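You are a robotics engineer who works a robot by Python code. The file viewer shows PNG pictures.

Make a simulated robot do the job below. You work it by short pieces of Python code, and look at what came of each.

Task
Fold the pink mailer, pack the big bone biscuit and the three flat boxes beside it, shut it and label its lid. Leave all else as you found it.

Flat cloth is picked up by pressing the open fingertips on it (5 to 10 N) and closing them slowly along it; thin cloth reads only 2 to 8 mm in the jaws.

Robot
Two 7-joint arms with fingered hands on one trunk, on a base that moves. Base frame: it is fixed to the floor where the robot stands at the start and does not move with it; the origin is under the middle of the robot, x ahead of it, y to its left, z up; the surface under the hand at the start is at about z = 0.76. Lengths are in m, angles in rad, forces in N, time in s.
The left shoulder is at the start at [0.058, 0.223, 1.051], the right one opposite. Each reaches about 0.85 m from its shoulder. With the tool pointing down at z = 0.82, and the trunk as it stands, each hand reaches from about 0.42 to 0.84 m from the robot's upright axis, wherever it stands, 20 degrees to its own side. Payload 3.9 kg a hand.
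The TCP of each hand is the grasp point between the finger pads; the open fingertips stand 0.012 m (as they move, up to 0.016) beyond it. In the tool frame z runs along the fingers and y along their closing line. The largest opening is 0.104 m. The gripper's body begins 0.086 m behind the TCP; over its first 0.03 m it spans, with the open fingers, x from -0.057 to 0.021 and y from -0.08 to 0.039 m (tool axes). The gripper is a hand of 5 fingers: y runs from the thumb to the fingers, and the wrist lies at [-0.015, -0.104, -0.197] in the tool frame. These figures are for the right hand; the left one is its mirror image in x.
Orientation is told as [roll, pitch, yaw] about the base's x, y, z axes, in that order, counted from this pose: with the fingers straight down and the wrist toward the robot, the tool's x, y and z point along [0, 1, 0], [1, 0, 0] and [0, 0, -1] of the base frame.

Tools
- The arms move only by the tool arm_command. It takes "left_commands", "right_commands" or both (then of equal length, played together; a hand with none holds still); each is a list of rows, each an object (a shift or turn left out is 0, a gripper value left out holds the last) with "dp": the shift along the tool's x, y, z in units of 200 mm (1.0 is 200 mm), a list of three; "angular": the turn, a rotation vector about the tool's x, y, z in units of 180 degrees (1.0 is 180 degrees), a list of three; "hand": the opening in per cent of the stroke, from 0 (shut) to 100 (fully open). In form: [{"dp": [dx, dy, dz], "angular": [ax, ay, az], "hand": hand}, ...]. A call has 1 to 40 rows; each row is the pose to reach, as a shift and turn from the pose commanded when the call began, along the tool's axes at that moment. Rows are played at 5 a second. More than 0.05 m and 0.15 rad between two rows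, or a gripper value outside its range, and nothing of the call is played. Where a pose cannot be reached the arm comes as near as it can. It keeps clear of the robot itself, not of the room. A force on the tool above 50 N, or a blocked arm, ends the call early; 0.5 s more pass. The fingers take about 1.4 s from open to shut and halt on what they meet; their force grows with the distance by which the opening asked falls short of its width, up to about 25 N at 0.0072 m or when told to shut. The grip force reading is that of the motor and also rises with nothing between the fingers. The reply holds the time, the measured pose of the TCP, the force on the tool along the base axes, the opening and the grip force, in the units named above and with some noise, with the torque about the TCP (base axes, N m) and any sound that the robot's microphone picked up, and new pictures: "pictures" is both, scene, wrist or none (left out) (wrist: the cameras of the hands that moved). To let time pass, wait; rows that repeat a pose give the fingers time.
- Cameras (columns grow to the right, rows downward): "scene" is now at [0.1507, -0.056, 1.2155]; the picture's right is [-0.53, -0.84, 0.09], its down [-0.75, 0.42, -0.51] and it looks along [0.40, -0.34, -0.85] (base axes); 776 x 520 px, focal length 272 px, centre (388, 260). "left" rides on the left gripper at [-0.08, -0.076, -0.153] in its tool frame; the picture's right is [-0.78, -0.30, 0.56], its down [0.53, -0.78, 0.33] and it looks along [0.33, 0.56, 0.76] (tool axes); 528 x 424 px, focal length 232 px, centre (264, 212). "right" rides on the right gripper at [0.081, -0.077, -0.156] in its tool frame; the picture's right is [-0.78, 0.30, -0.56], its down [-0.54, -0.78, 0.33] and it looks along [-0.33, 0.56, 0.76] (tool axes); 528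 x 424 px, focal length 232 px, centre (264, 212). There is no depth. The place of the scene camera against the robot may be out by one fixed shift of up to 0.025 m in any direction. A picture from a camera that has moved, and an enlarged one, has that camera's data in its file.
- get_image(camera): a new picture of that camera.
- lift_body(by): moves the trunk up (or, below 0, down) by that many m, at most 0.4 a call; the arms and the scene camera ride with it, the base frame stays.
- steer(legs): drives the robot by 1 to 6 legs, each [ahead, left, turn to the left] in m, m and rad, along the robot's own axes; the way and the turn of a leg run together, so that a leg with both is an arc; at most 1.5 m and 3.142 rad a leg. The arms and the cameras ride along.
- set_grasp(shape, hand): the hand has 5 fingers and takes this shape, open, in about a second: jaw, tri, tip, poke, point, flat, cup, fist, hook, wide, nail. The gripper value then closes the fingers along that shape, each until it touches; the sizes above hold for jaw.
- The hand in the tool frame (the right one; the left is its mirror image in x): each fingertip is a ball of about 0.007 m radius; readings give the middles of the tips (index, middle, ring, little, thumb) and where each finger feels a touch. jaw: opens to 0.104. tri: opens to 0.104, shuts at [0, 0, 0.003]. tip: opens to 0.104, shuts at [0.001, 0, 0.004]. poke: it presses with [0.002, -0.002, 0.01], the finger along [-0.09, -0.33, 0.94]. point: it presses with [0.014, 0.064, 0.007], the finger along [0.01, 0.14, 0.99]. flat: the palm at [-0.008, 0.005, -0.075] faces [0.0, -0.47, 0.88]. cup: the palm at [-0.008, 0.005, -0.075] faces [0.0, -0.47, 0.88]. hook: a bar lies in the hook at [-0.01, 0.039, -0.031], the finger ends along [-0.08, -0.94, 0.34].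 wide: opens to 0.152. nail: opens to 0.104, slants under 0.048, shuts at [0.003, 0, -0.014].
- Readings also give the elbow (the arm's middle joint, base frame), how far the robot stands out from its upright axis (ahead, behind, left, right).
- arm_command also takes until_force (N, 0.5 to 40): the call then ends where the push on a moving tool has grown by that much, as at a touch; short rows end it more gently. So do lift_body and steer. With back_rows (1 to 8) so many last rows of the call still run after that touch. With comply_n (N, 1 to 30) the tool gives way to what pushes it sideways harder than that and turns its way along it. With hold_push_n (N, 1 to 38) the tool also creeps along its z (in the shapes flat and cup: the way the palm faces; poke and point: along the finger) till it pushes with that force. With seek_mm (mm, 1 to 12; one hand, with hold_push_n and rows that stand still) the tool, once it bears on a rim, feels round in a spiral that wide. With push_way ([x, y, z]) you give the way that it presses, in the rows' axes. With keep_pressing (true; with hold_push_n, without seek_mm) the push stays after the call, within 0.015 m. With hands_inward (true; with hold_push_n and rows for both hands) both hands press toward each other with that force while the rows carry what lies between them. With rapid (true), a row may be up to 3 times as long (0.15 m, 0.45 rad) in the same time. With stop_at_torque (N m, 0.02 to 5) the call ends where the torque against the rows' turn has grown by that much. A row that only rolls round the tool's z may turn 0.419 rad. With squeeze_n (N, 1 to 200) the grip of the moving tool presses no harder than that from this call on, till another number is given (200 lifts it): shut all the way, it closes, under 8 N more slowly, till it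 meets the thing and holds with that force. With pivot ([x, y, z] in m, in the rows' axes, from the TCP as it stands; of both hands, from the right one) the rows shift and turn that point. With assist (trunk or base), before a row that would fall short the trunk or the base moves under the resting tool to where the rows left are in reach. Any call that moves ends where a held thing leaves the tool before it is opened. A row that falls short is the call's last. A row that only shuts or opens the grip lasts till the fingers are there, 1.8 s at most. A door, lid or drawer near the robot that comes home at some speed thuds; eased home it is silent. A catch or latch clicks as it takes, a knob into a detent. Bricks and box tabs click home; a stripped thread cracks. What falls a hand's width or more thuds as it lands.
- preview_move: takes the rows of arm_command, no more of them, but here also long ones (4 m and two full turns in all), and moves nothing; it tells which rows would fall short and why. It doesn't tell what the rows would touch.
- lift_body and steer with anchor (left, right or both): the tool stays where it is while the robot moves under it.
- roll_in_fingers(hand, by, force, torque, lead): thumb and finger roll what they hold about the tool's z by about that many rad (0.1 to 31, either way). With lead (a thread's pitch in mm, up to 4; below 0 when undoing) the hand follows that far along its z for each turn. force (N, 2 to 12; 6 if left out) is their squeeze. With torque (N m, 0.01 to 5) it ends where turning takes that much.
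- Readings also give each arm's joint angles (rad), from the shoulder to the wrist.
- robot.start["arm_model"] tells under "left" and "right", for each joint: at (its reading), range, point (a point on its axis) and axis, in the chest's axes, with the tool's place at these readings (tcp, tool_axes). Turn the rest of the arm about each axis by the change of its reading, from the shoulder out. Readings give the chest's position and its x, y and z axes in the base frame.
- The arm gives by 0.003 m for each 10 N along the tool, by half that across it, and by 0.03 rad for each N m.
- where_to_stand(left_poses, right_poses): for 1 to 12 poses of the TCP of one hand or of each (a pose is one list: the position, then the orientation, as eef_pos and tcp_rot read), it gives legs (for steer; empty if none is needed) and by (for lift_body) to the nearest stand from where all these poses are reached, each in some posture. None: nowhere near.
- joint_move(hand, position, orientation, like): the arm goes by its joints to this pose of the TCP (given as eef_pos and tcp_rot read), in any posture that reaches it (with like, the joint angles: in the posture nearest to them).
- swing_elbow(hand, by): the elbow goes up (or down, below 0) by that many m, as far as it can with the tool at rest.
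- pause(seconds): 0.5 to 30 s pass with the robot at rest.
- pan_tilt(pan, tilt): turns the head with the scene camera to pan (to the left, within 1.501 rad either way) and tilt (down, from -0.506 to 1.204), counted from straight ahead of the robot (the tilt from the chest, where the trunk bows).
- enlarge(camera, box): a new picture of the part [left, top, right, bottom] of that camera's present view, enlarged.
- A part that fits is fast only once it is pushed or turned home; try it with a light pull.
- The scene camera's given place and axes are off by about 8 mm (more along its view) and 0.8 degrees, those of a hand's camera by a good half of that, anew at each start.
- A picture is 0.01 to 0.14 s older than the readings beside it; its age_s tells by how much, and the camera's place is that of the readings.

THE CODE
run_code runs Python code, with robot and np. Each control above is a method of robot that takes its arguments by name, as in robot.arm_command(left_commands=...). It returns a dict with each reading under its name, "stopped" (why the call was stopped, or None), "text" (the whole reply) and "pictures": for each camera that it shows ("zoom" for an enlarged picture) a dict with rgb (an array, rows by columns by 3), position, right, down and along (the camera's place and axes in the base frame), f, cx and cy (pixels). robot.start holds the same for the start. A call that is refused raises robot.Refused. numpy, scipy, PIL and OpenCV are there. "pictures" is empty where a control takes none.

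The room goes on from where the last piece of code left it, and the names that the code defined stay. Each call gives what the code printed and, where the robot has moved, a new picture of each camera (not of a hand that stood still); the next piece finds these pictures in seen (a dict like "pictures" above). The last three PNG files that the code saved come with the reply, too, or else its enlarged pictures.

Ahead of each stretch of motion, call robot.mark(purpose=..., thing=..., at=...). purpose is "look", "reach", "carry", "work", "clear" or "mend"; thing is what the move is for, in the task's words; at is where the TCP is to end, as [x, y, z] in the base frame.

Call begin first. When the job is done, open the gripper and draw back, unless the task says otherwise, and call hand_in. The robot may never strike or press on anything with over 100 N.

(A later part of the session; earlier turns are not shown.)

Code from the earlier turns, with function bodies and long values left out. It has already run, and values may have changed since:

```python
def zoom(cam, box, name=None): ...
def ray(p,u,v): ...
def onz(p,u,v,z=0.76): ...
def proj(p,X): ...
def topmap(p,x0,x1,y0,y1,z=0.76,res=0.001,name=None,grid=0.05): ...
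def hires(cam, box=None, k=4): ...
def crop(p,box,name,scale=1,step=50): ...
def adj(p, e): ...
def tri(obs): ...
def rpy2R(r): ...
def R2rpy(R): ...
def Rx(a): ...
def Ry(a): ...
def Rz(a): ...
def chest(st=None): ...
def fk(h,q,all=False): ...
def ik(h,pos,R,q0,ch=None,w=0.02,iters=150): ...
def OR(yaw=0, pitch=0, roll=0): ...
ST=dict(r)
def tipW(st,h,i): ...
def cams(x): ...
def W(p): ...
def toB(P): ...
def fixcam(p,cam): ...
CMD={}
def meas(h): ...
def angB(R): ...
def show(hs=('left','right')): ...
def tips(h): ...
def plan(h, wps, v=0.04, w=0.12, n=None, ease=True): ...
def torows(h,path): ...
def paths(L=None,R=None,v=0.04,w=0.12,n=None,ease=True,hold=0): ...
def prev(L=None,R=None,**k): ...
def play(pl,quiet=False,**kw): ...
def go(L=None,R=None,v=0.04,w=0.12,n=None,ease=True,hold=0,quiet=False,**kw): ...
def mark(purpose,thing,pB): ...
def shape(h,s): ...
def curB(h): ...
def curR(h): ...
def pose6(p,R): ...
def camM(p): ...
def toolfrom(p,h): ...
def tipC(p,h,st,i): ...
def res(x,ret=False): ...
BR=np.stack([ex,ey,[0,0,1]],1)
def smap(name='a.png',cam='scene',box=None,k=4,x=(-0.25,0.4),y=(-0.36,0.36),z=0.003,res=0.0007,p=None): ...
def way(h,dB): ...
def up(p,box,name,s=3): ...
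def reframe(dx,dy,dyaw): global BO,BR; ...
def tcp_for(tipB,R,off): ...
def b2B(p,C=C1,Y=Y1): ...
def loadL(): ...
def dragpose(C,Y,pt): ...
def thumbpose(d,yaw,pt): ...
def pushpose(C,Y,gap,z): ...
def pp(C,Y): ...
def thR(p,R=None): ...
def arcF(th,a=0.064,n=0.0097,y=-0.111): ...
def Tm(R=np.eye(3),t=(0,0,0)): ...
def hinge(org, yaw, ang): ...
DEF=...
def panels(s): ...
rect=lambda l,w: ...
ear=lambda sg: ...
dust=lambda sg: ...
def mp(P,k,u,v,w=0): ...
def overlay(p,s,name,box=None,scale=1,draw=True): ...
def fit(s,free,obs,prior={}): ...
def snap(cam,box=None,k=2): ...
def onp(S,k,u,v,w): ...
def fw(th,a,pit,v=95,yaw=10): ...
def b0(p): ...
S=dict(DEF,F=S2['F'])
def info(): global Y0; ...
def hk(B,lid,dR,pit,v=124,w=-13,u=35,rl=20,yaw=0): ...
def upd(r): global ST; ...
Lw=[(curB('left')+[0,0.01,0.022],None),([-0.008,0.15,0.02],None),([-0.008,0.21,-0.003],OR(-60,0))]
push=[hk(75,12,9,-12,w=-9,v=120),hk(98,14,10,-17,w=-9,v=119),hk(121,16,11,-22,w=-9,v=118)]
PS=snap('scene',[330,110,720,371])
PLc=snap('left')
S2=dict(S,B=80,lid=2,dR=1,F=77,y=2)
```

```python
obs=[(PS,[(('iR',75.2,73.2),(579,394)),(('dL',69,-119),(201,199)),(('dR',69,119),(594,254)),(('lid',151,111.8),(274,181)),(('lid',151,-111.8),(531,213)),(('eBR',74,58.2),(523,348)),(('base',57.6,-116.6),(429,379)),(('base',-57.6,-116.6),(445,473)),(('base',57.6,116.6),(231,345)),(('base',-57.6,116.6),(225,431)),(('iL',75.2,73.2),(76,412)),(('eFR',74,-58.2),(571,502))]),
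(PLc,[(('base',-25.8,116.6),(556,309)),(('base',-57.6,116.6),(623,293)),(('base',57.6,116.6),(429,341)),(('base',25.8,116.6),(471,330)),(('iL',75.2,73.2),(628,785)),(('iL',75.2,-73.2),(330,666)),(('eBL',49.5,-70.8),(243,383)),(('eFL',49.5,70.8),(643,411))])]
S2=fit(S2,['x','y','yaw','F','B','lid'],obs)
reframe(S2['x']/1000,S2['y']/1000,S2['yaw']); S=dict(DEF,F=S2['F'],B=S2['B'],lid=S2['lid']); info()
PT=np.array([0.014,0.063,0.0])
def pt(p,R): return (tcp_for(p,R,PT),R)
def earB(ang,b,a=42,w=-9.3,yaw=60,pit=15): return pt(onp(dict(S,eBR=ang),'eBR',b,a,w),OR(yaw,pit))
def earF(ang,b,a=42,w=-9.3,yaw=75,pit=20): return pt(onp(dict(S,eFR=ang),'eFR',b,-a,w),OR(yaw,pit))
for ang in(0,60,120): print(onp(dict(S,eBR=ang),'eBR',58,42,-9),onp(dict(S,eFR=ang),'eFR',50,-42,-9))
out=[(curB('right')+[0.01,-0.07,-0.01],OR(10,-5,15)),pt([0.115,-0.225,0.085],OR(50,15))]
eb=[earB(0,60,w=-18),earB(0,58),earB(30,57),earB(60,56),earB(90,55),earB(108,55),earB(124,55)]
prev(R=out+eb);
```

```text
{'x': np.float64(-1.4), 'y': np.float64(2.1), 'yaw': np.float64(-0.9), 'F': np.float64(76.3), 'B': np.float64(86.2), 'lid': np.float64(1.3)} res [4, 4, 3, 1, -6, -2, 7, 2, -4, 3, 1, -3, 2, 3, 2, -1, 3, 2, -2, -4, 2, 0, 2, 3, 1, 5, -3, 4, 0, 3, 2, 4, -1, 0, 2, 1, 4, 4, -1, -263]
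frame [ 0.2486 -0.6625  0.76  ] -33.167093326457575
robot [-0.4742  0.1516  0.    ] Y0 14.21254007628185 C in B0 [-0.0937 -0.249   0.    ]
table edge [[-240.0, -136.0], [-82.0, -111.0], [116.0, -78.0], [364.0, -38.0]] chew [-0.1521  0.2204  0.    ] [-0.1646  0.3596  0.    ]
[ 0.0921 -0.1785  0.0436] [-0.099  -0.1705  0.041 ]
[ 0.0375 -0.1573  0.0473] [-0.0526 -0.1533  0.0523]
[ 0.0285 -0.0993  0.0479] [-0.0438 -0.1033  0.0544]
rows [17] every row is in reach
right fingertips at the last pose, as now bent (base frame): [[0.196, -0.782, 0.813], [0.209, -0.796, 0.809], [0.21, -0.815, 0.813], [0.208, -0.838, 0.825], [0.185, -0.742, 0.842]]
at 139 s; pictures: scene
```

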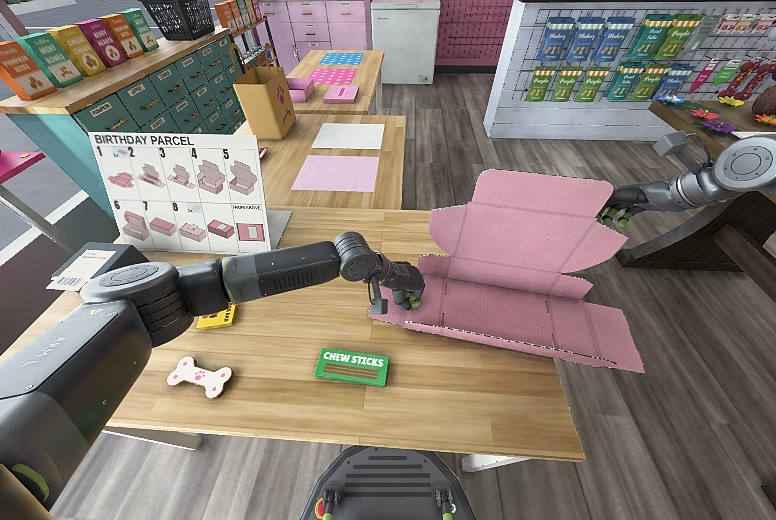

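```python
CMD['left']=meas('left')
Lw=[(curB('left')+[0,0,0.022],None),([-0.002,0.10,0.02],None),([0.002,0.045,-0.003],OR(-62,0))]
mark('reach','pink mailer right back ear',eb[0][0])
go(L=Lw,R=out,quiet=True)
shape('right','point'); PT=np.array(ST['right_fingertips'][0]); print(tips('right'))
go(L=[(None,None)],n=5,hold_push_n=16,keep_pressing=True,push_way=[0,0,1],quiet=True)
eb=[earB(0,66,a=52,w=-24),earB(0,60,w=-15),earB(0,58),earB(30,57),earB(60,56),earB(90,55),earB(108,55),earB(126,55)]
go(R=eb[:2],v=0.02)
PRc=snap('right'); overlay(PRc,S,'a.png')
```

```text
right point None [[14.0, 66.0, -1.0], [-8.0, -8.0, -52.0], [-24.0, -10.0, -58.0], [-38.0, -10.0, -62.0], [18.0, 34.0, -27.0]] 0.0
[[ 117.  -223.    84.4]
 [  79.2 -302.1  114.2]
 [  89.8 -314.6  119.7]
 [  99.1 -324.   123.4]
 [  89.6 -248.8  101.4]]
t 146.8 stopped: None
right B [  78.8 -242.9   22.7] ypr [59.8 15.1  0.2] err [ 0.5 -0.8 -2.3] F [ 0.5 -0.   0.4] gap 0.0 ff 0.0 q [ 0.99  1.35 -1.43  1.11  2.76 -0.91 -1.73] elb [-0.25 -0.35  0.33]
  > left_still pressing with: 16
  > left_touch: [-, -, -, -, [-0.0158, 0.0161, -0.0119]]
  > right_touch: [[0.0197, 0.0522, -0.0314], -, -, -, -]
  > right joints allow a turn about the tool's z of: [0.698, -1.571]
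at 147 s; pictures: scene, right, left, a.png
```

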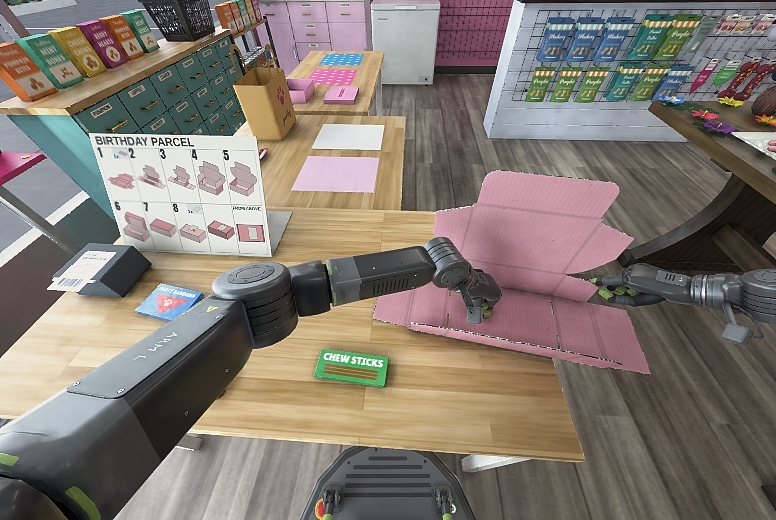

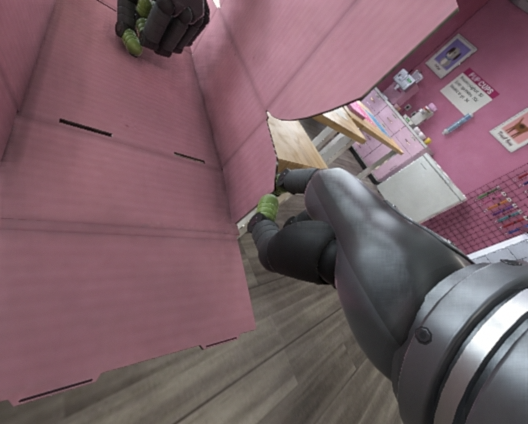

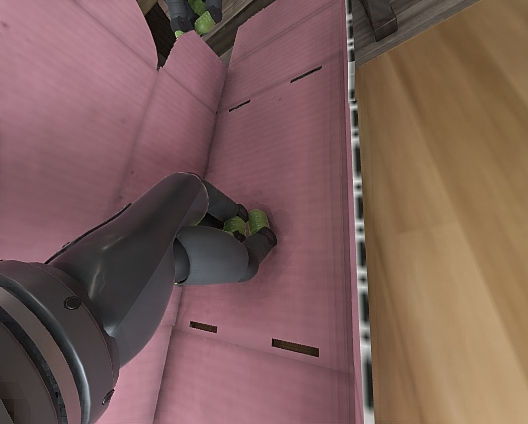

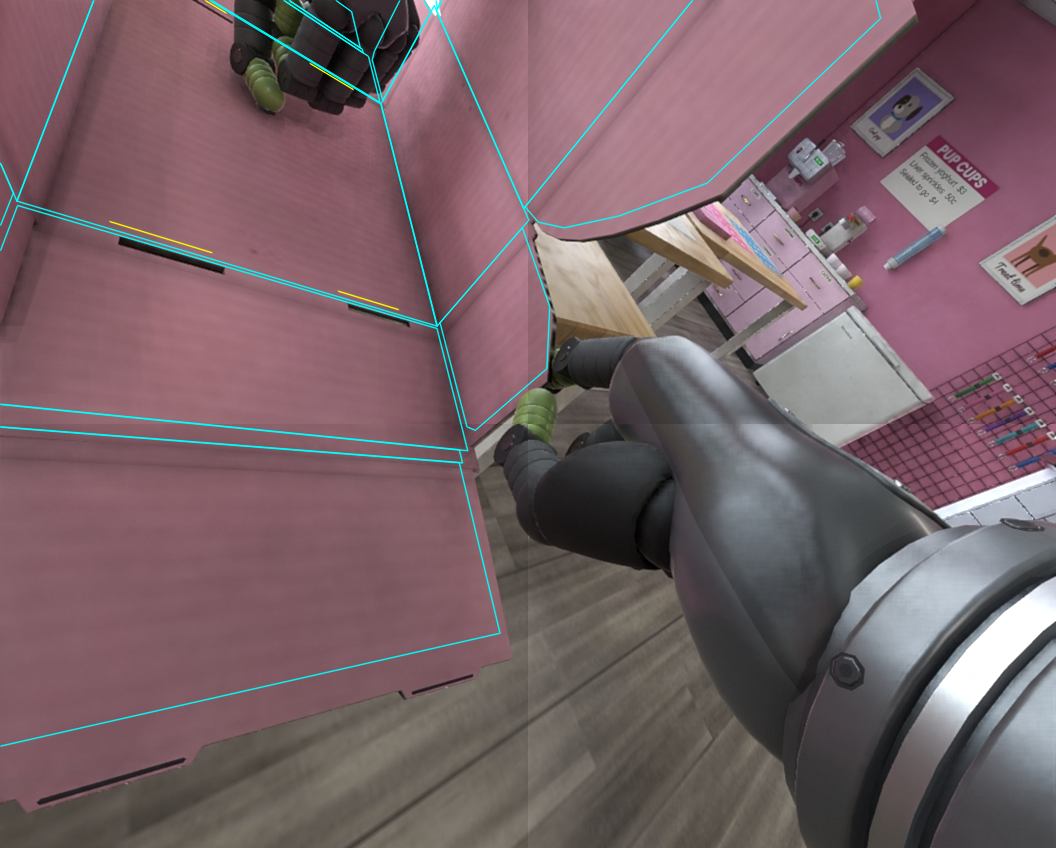

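```python
PLc=snap('left')
obs=[(PRc,[(('base',-57.6,-116.6),(119,240)),(('base',-25.8,-116.6),(223,270)),(('base',25.8,-116.6),(348,305)),(('base',57.6,-116.6),(409,324)),(('iR',75.2,73.2),(510,658))]),
(PLc,[(('base',-25.8,116.6),(545,685)),(('base',-57.6,116.6),(637,706)),(('base',57.6,116.6),(380,648)),(('base',25.8,116.6),(434,660)),(('base',-57.6,-116.6),(643,136)),(('base',-25.8,-116.6),(581,163))])]
S2=fit(S,['x','y','yaw'],obs)
reframe(S2['x']/1000,S2['y']/1000,S2['yaw']); info(); print(tips('right')[0])
eb=[earB(12,56),earB(35,55),earB(62,55),earB(90,54),earB(108,54),earB(124,54)]
mark('work','pink mailer right back ear',eb[-1][0])
go(R=eb,v=0.018,hold=1)
PRc=snap('right'); PS=snap('scene',[400,200,700,401]); S2=dict(S,eBR=124); overlay(PRc,S2,'a.png'); overlay(PS,S2,'b.png')
```

```text
{'x': np.float64(2.3), 'y': np.float64(-10.4), 'yaw': np.float64(0.3)} res [-6, 7, -7, 5, -4, 7, -5, 2, 9, 2, 0, 2, -3, -1, 3, 4, 0, 3, -6, 7, -2, 10]
frame [ 0.2449 -0.6725  0.76  ] -32.903468873865
robot [-0.4758  0.1641  0.    ] Y0 13.948915623689278 C in B0 [-0.094  -0.2596  0.    ]
table edge [[-243.0, -125.0], [-84.0, -100.0], [114.0, -68.0], [362.0, -29.0]] chew [-0.1534  0.2315  0.    ] [-0.1653  0.3707  0.    ]
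[  94.4 -173.6   39.2]
t 149.3 stopped: None
right B [  13.4 -159.5   28.9] ypr [60.1 15.1  0.3] err [-0.1  0.1 -0.5] F [-0.4 -1.2  0.4] gap 0.0 ff 0.0 q [ 0.78  1.5  -1.3   1.58  2.72 -0.6  -1.65] elb [-0.3  -0.36  0.36]
  > left_still pressing with: 16
  > left_touch: [-, -, -, -, [-0.015, 0.0151, -0.0125]]
  > right_touch: [[0.0107, 0.0698, 0.005], -, -, -, -]
  > right joints allow a turn about the tool's z of: [0.524, -2.269]
at 149 s; pictures: scene, right, a.png, b.png
```

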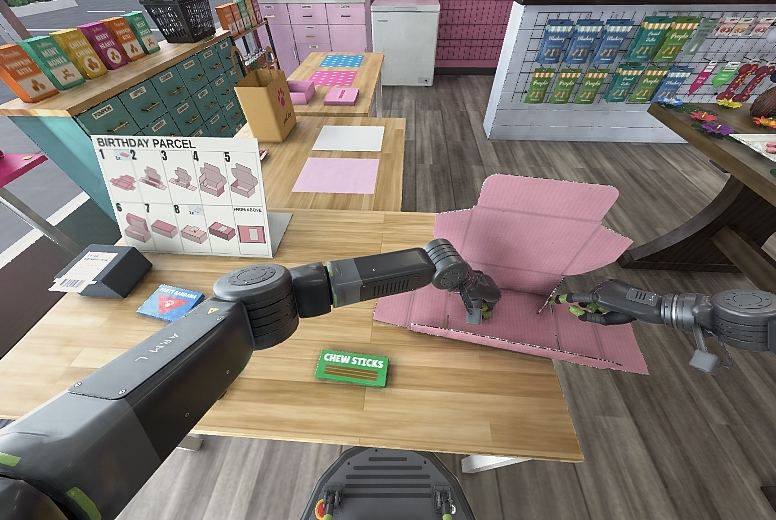

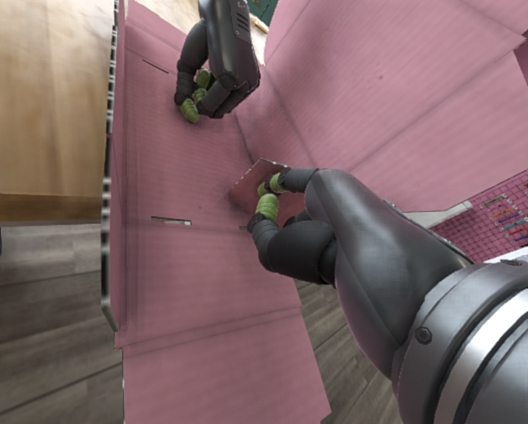

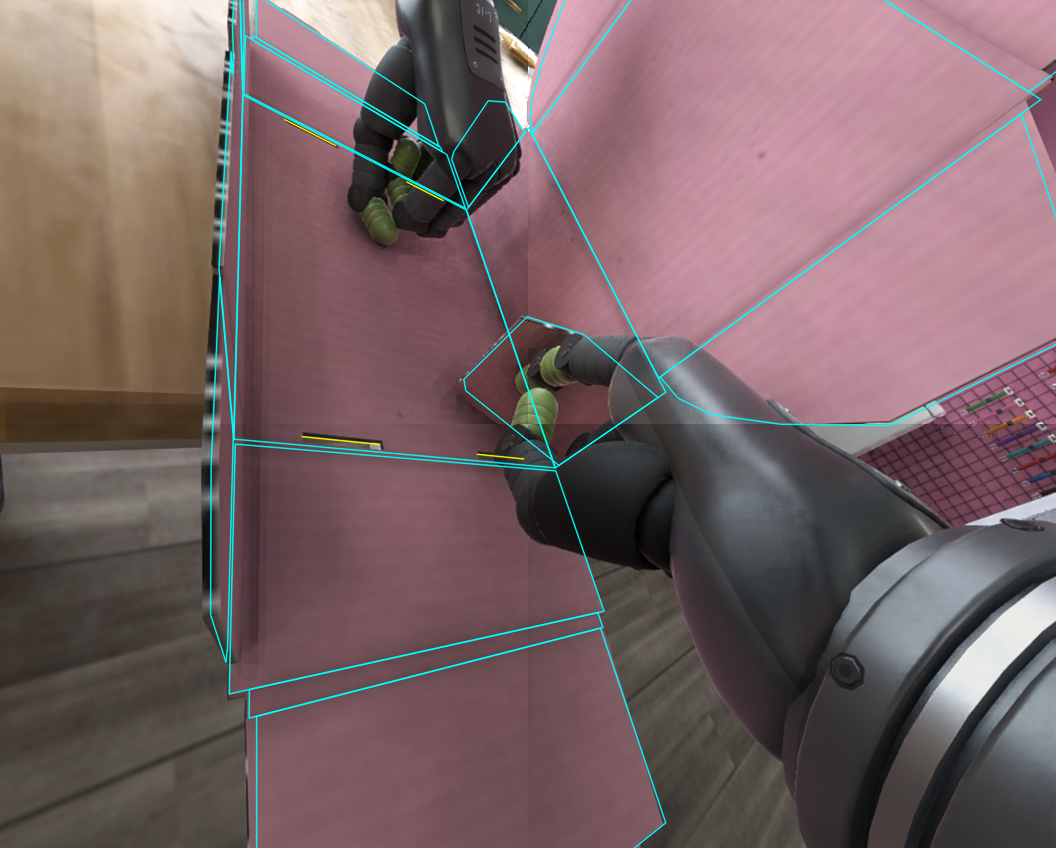

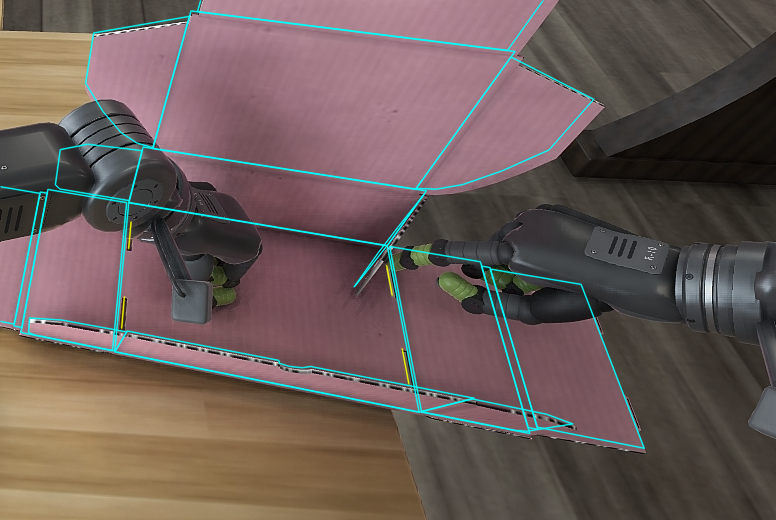

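```python
def fwp(th,a=58,w=-9.3,v=100): return pt(onp(dict(F=th),'F',a,v,w),OR(28,28))
over=[pt([0.028,-0.14,0.052],OR(60,15)),pt([0.0,-0.175,0.10],OR(52,18)),pt([-0.10,-0.14,0.105],OR(36,24)),fwp(76,a=62,w=-20)]
pushF=[fwp(80),fwp(100,a=56),fwp(123,a=54)]
S['F']=85
ef=[pt([-0.118,-0.14,0.05],OR(32,24)),earF(0,50,w=-16,yaw=38,pit=22),earF(25,51,yaw=46,pit=21),earF(55,52,yaw=60),earF(85,53,yaw=72),earF(108,54,yaw=80),earF(126,54,yaw=84)]
prev(R=over+pushF); prev(R=over[1:]+ef)
mark('work','pink mailer front wall',pushF[-1][0])
go(R=over,v=0.03,quiet=True)
go(R=pushF,v=0.014,hold=1)
PRc=snap('right'); PS=snap('scene',[400,200,700,401]); S2=dict(S,eBR=84,F=122); overlay(PRc,S2,'a.png'); overlay(PS,S2,'b.png')
```

```text
rows [12] every row is in reach
right fingertips at the last pose, as now bent (base frame): [[0.14, -0.724, 0.809], [0.049, -0.739, 0.827], [0.043, -0.755, 0.829], [0.04, -0.767, 0.834], [0.099, -0.717, 0.818]]
rows [20] every row is in reach
right fingertips at the last pose, as now bent (base frame): [[0.162, -0.736, 0.805], [0.126, -0.817, 0.835], [0.136, -0.83, 0.838], [0.144, -0.839, 0.842], [0.134, -0.764, 0.819]]
t 156.5 stopped: None
right B [-105.8 -138.7   19.5] ypr [28.1 28.2 -0. ] err [-2.7  0.4 -1.2] F [-3.8 -0.7  0.1] gap 0.0961 ff 0.1 q [-0.65  0.3   0.65  2.14  1.44 -0.77 -0.94] elb [-0.56 -0.2   0.14]
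  > left_still pressing with: 16
  > left_touch: [-, -, -, -, [-0.0143, 0.0159, -0.0129]]
  > right_touch: [[0.0103, 0.0682, 0.0059], -, -, -, -]
  > right joints allow a turn about the tool's z of: [0.698, -3.665]
at 157 s; pictures: scene, right, a.png, b.png
```

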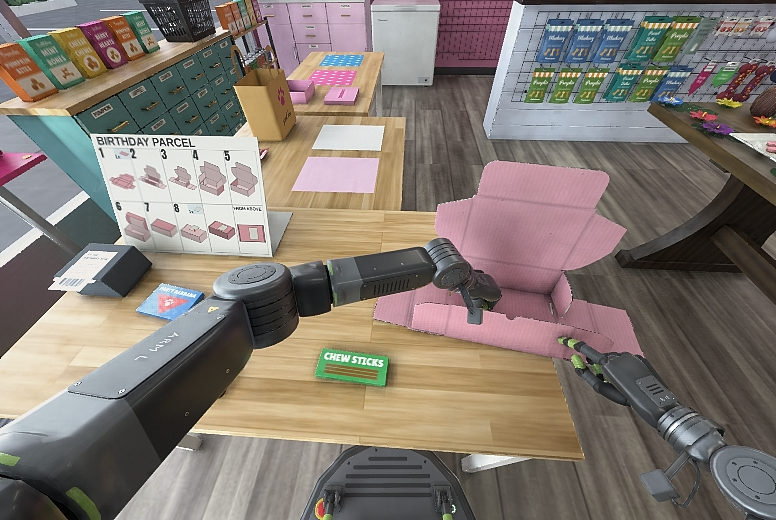

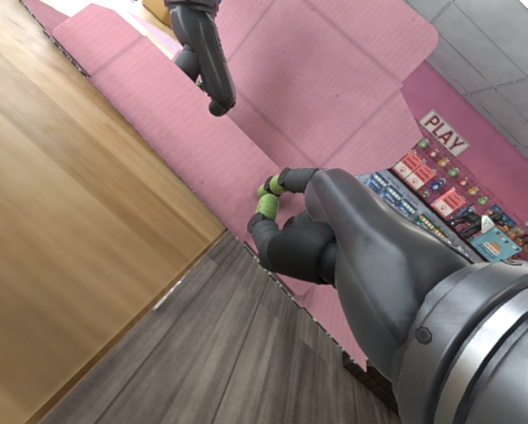

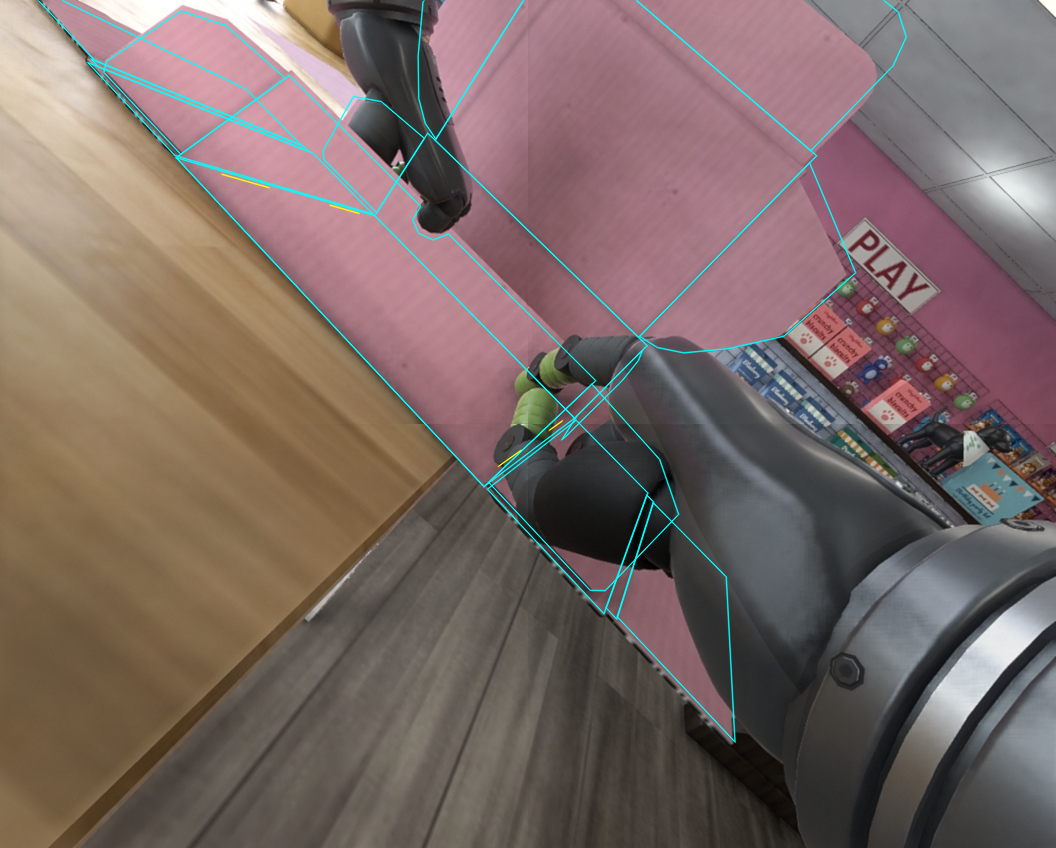

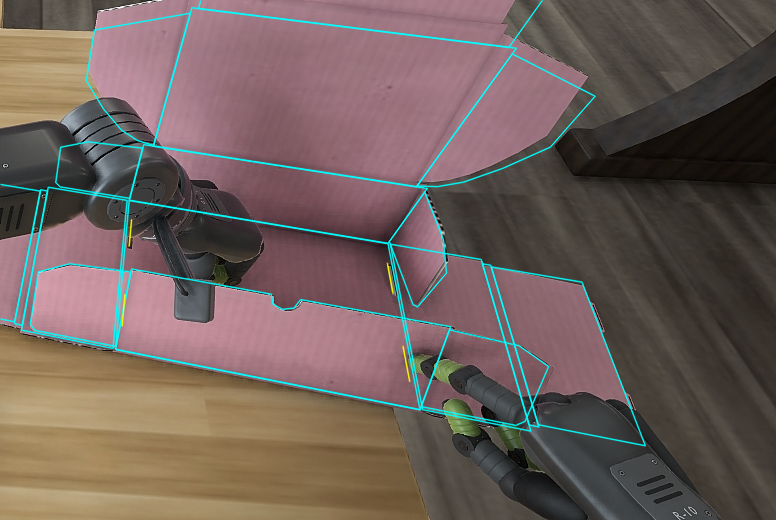

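```python
obs=[(PS,[(('dR',69,119),(586,76)),(('lid',151,-111.8),(506,22)),(('dL',69,-119),(98,10))]),(PRc,[(('lid',151,-111.8),(803,170)),(('dR',69,119),(845,277))])]
fit(S2,['B'],obs)
S['eBR']=84
back=[fwp(100,a=56),fwp(80,a=55,w=-12)]
prev(R=back+ef)
mark('work','pink mailer right front ear',ef[-1][0])
go(R=back+ef,v=0.018,hold=1)
PRc=snap('right'); PS=snap('scene',[400,160,730,381]); S2=dict(S,eFR=124); overlay(PRc,S2,'a.png'); overlay(PS,S2,'b.png')
```

```text
{'B': np.float64(79.7)} res [-5, 3, -2, 9, -2, 8, 5, 3, -4, 3]
rows [13] every row is in reach
right fingertips at the last pose, as now bent (base frame): [[0.161, -0.737, 0.804], [0.126, -0.817, 0.835], [0.136, -0.83, 0.838], [0.144, -0.839, 0.843], [0.134, -0.764, 0.819]]
t 161.0 stopped: None
right B [ -28.3 -157.6   24.3] ypr [83.9 20.2  0.3] err [-0.5  1.2 -0.5] F [ 0.8 -0.7  0.1] gap 0.0 ff 0.1 q [ 0.    0.94  0.17  1.4   1.93 -1.48 -1.54] elb [-0.33 -0.31  0.2 ]
  > left_still pressing with: 16
  > left_touch: [-, -, -, -, [-0.0151, 0.0161, -0.012]]
  > right_touch: [[0.0183, 0.0695, 0.0052], -, -, -, -]
  > right joints allow a turn about the tool's z of: [3.84, -1.92]
at 161 s; pictures: scene, right, a.png, b.png
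```

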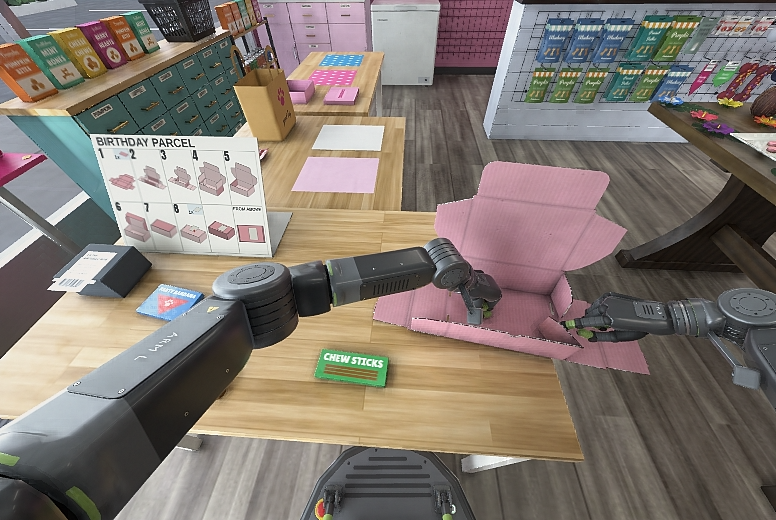

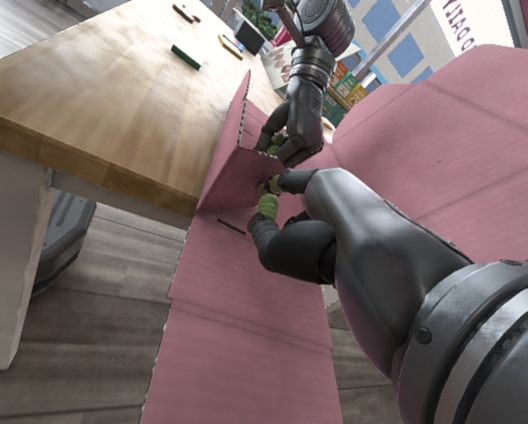

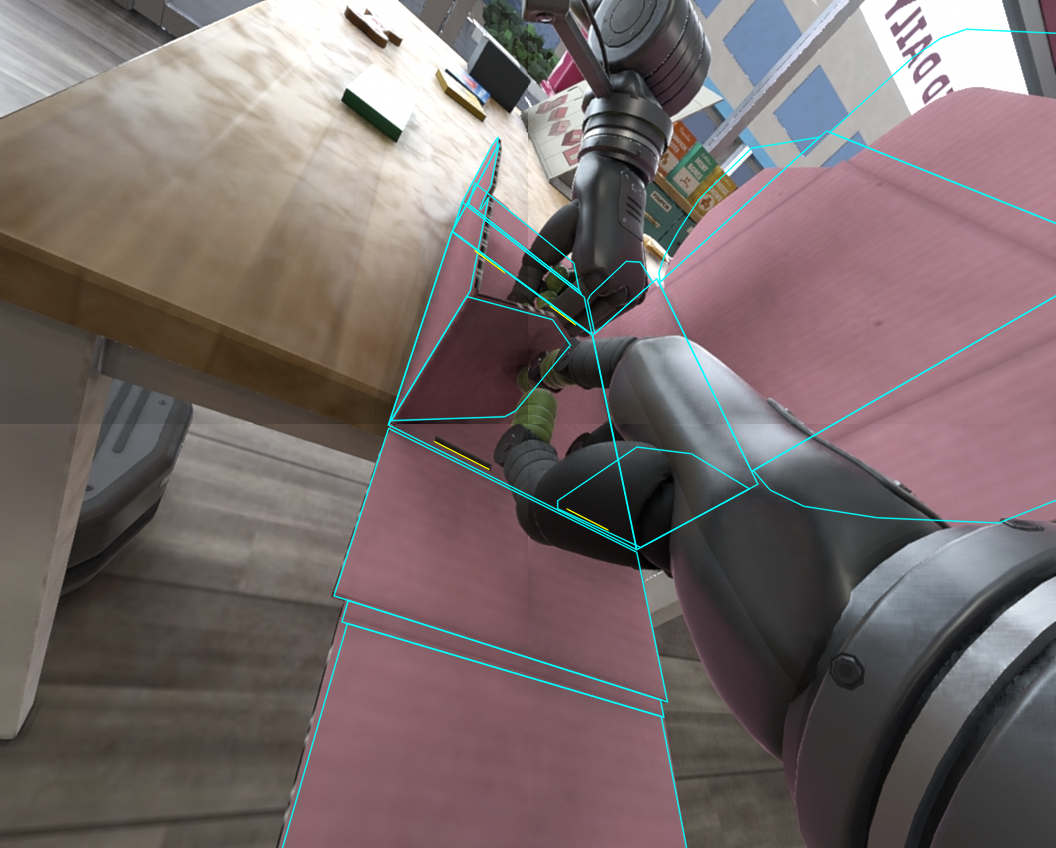

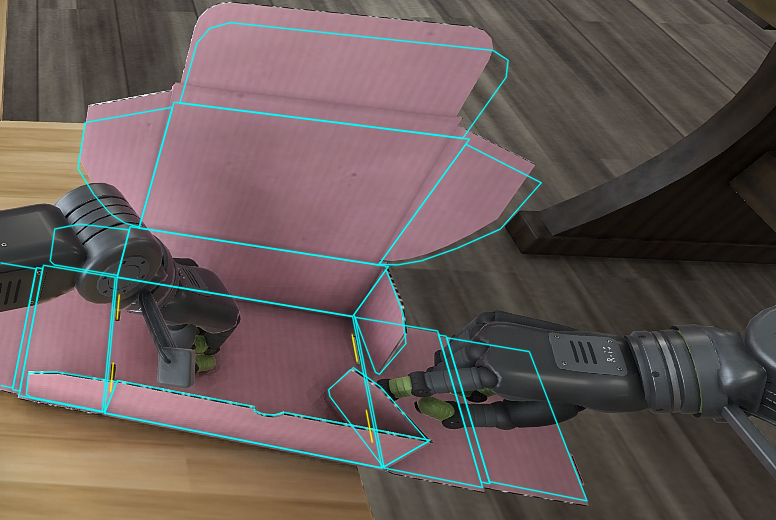

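```python
S.update(eFR=84,B=82,lid=-1)
Rs=OR(30,45)
def side(th,a,w,x=-62,R=Rs): return pt(onp(dict(R=th),'R',a,x,-w),R)
rnd=[pt([-0.042,-0.15,0.05],OR(72,20)),pt([-0.085,-0.178,0.05],OR(38,22)),pt([-0.112,-0.18,0.01],OR(30,40)),pt([-0.098,-0.178,-0.03],Rs),side(0,52,32)]
rs=[side(0,52,27),side(15,53,24),side(32,55,18),side(53,58,11),side(72,61,9.5),side(91,62,9.3)]
prev(R=rnd+rs,v=0.02)
mark('reach','pink mailer right side wall',rnd[-1][0])
go(R=rnd,v=0.025)
print(tips('right'))
PRc=snap('right'); PS=snap('scene',[400,160,730,381]); overlay(PRc,S,'a.png'); overlay(PS,S,'b.png')
```

```text
rows [26] every row is in reach
right fingertips at the last pose, as now bent (base frame): [[0.122, -0.748, 0.821], [0.029, -0.766, 0.812], [0.023, -0.782, 0.813], [0.019, -0.794, 0.816], [0.079, -0.742, 0.817]]
t 165.1 stopped: None
right B [ -95.8 -209.   -78.6] ypr [29.9 44.9  0.2] err [-1.   0.3 -1.5] F [-0.3  0.8 -0.1] gap 0.0 ff 0.0 q [-0.39  0.22  0.78  1.44  2.04 -1.11 -1.83] elb [-0.5  -0.16  0.09]
  > left_still pressing with: 16
  > left_touch: [-, -, -, -, [-0.0149, 0.0156, -0.0124]]
  > right joints allow a turn about the tool's z of: [1.047, -2.094]
[[ -63.8 -174.7  -34. ]
 [-131.  -240.4  -42.9]
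 [-127.2 -256.   -42.4]
 [-124.5 -268.8  -38.3]
 [-101.5 -191.5  -37.1]]
at 165 s; pictures: scene, right, a.png, b.png
```

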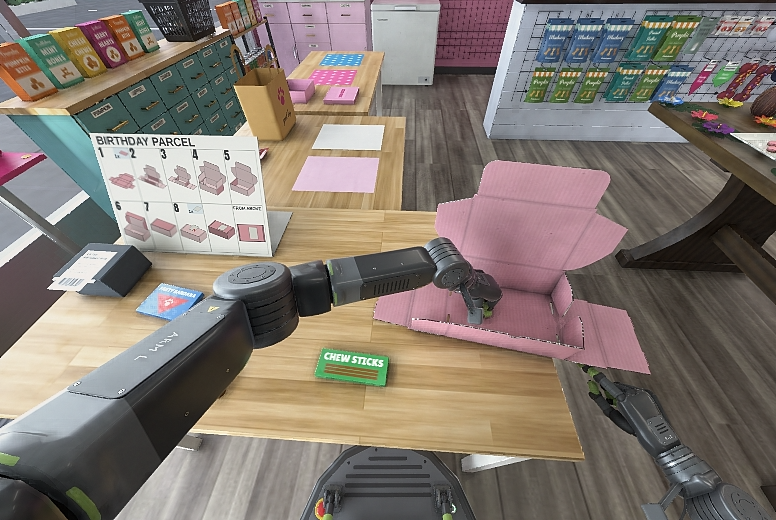

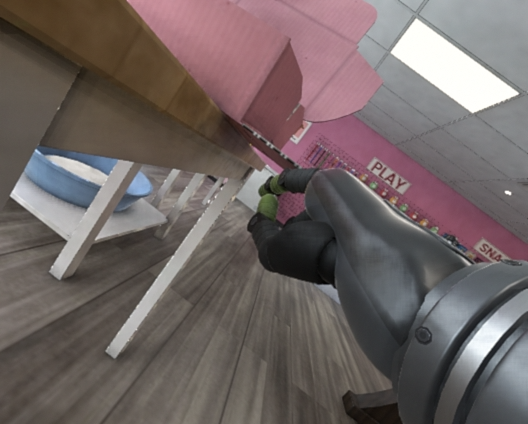

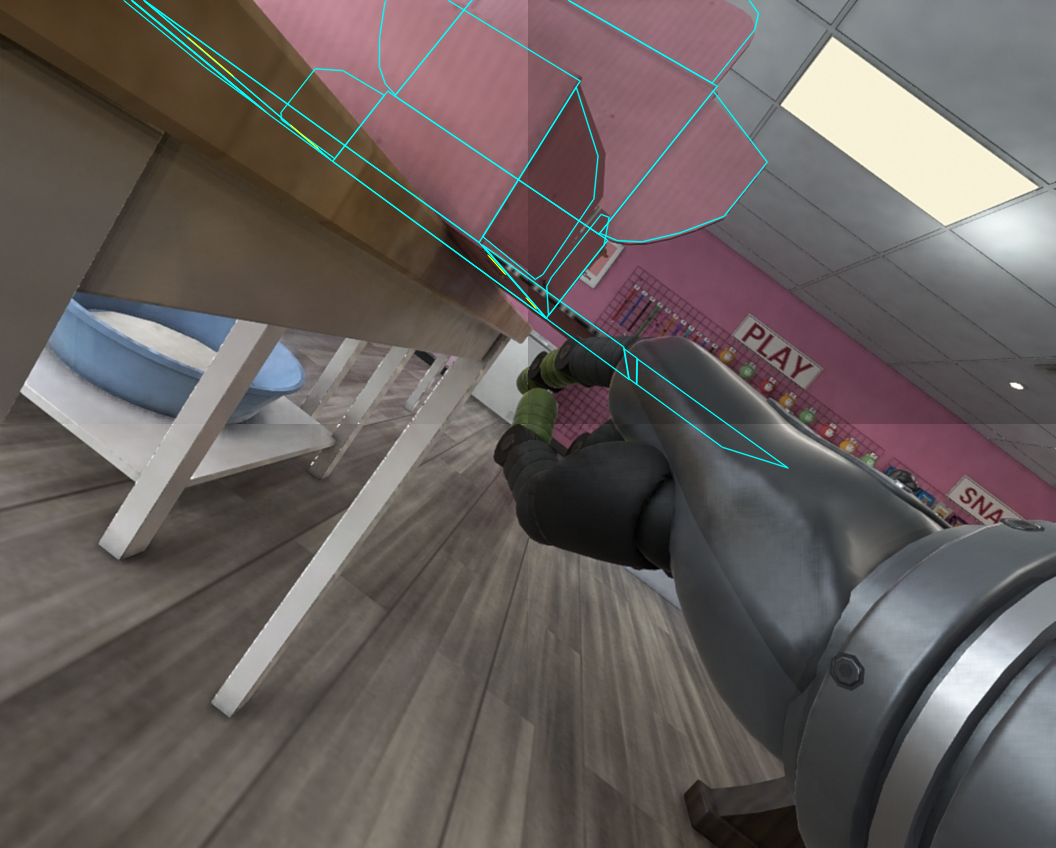

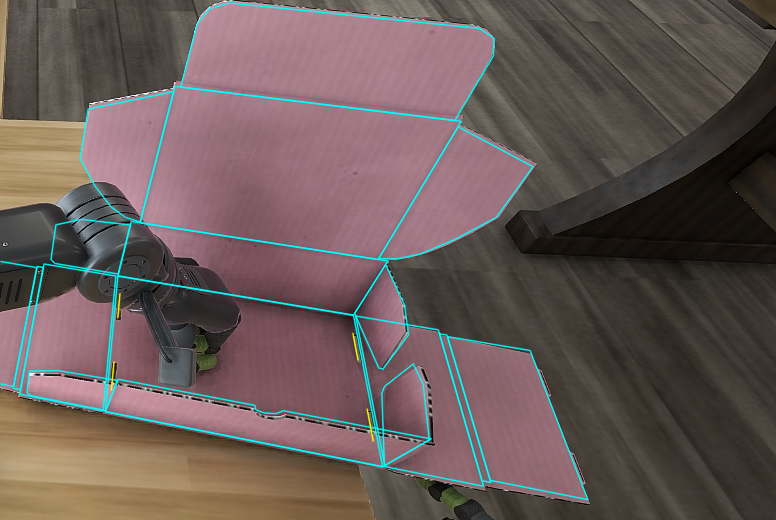

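```python
S.update(F=83,eFR=82)
mark('work','pink mailer right side wall',rs[-1][0])
go(R=rs,v=0.014,hold=1)
print(tips('right')[0])
PLc=snap('left'); PS=snap('scene',[400,160,730,381]); S2=dict(S,R=90,eFR=90,eBR=90); overlay(PLc,S2,'a.png'); overlay(PS,S2,'b.png')
```

```text
t 167.6 stopped: None
right B [ -95.7 -165.3   17.8] ypr [29.5 44.8  0.3] err [-1.   0.1  0.7] F [-0.3 -3.3 -1.3] gap 0.096 ff 0.0 q [-0.58  0.23  0.72  1.89  2.01 -0.86 -1.54] elb [-0.55 -0.17  0.12]
  > left_still pressing with: 16
  > left_touch: [-, -, -, -, [-0.0151, 0.0167, -0.0129]]
  > right_touch: [[0.0184, 0.0702, 0.0039], -, -, -, -]
  > right joints allow a turn about the tool's z of: [0.698, -4.538]
[ -63.  -131.1   64.2]
at 168 s; pictures: scene, right, a.png, b.png
```

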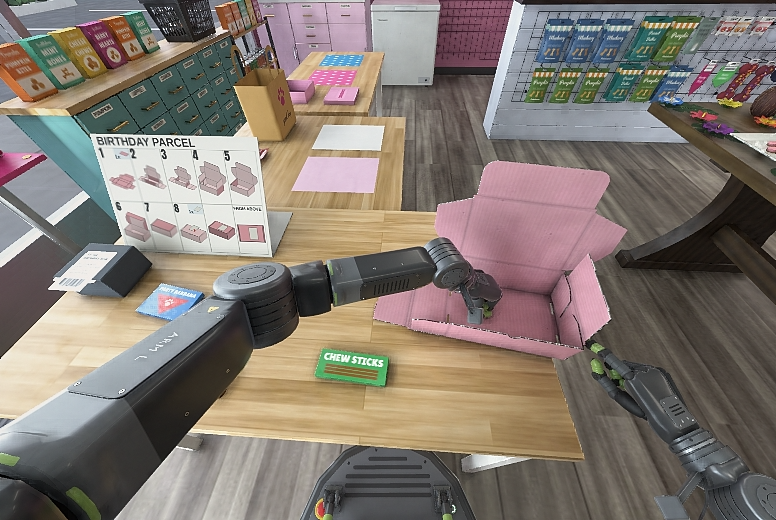

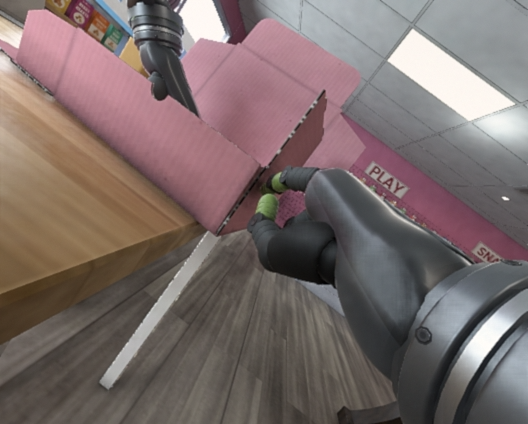

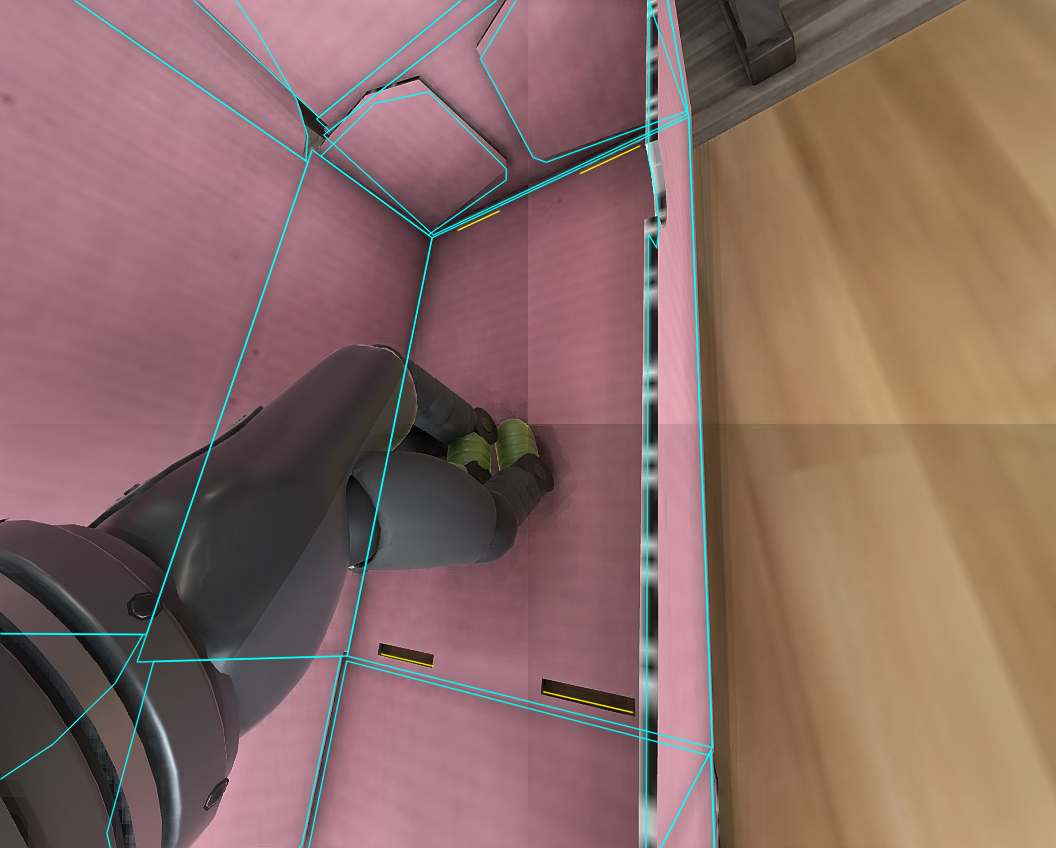

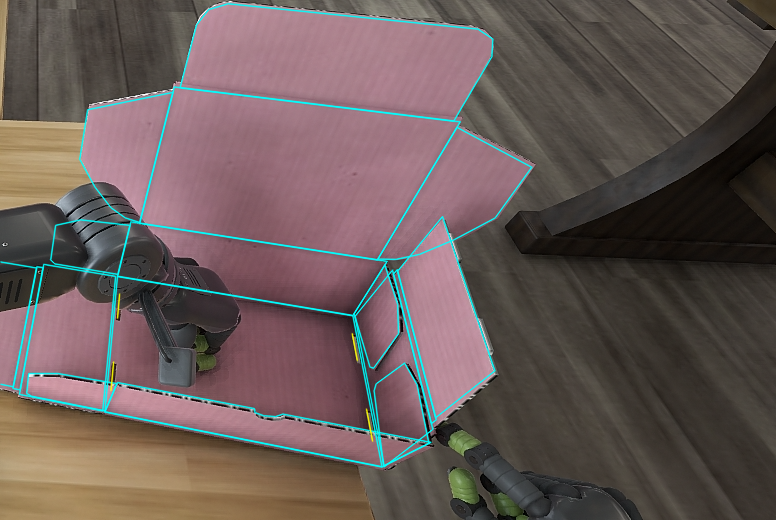

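```python
def jawpose(k,Rang,gam,r,thz=None,pit=30,pct=65,x=-8,thy=133.0,w=9.3):
    sg=-1 if k=='R' else 1
    f=onp({k:Rang,'s'+k:gam/2,'i'+k:gam/2},'i'+k,r,0,-w)*1000
    if thz is not None:
        d=np.array([abs(thy)-abs(f[1]),f[2]-thz]); L=np.linalg.norm(d); pit=np.degrees(np.arctan2(d[1],d[0])); pct=(L-15)/1.04
    R=OR(-sg*90,pit); tip=np.array([0,7+0.52*pct,3.5])
    p=np.array([x,f[1],f[2]])-R@tip
    return (p/1000,R,float(pct))
A1=[jawpose('R',57,0,52,w=22,pit=34),jawpose('R',60,3,52,pit=33),jawpose('R',76,13,54),jawpose('R',90,24,56),jawpose('R',90,45,57),jawpose('R',90,68,57,thz=70,thy=141),jawpose('R',90,90,56,thz=60,thy=134)]
A2=[jawpose('R',90,g,r,thz=z) for g,r,z in[(105,55,56),(120,53,54),(135,51,52),(150,48,49)]]
A3=[jawpose('R',90,g,r,thz=z) for g,r,z in[(165,44,47),(180,40,45)]]
for p,R,g in A1+A2+A3: print(np.round(p*1000),angB(BR@R),round(g))
relax=[side(70,60,10),side(52,60,14),pt([-0.055,-0.225,0.075],OR(55,38)),(A1[0][0]+[0,-0.04,0.0],OR(85,34))]
prev(R=relax+A1+A2+A3,v=0.03);
```

```text
[  -8. -252.   86.] [90. 34.  0.] 65
[  -8. -233.  100.] [90. 33.  0.] 65
[  -8. -190.  122.] [90. 30.  0.] 65
[  -8. -144.  126.] [90. 30.  0.] 65
[  -8. -123.  117.] [90. 30.  0.] 65
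[  -8. -107.   97.] [90.  33.1  0. ] 68
[ -8. -99.  81.] [90. 26.  0.] 63
[ -8. -98.  72.] [90.  18.6  0. ] 58
[  -8. -100.   64.] [90.  10.3  0. ] 51
[  -8. -103.   57.] [90.   2.2  0. ] 43
[  -8. -108.   51.] [90.  -3.5  0. ] 33
[  -8. -113.   48.] [90.  -7.7  0. ] 22
[  -8. -119.   46.] [90.  -8.3  0. ] 12
rows [28] every row is in reach
right fingertips at the last pose, as now bent (base frame): [[0.197, -0.707, 0.797], [0.182, -0.771, 0.863], [0.194, -0.782, 0.868], [0.205, -0.788, 0.872], [0.178, -0.729, 0.827]]
at 168 s; pictures: scene
```

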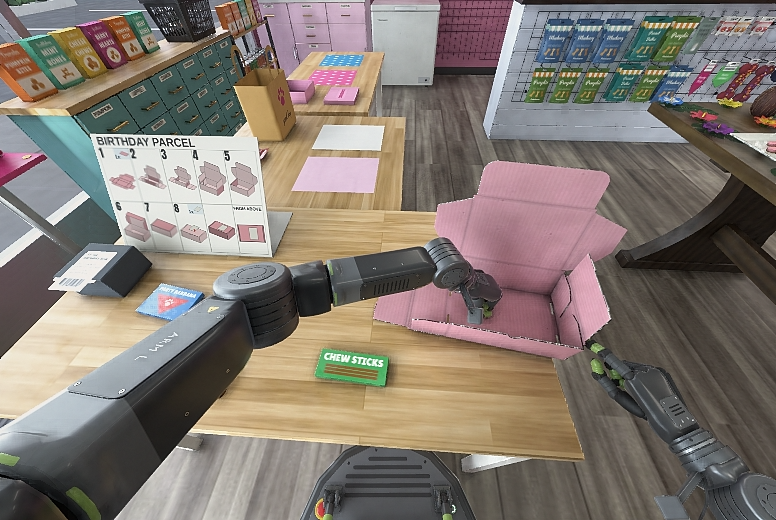

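```python
mark('reach','pink mailer right inner wall',A1[0][0])
go(R=relax,v=0.03,quiet=True)
shape('right','jaw')
PS=snap('scene',[400,160,730,381]); PRc=snap('right'); S2=dict(S,R=57); overlay(PS,S2,'b.png'); overlay(PRc,S2,'a.png'); show(['right'])
```

```text
right jaw None [[6.0, 59.0, 3.0], [-11.0, 55.0, 4.0], [-27.0, 53.0, 2.0], [-43.0, 49.0, -15.0], [1.0, -56.0, 2.0]] 0.095
t 172.2 stopped: None
right B [  -8.  -292.9   84.6] ypr [84.8 34.   0.5] err [ 0.  -1.1 -1.4] F [-0.1 -0.3 -0.8] gap 0.095 ff 0.1 q [ 0.55  1.05 -0.02  0.54  2.03 -2.01 -1.9 ] elb [-0.24 -0.3   0.25]
  > left_still pressing with: 16
  > left_touch: [-, -, -, -, [-0.0148, 0.0157, -0.0123]]
at 173 s; pictures: scene, right, b.png, a.png
```

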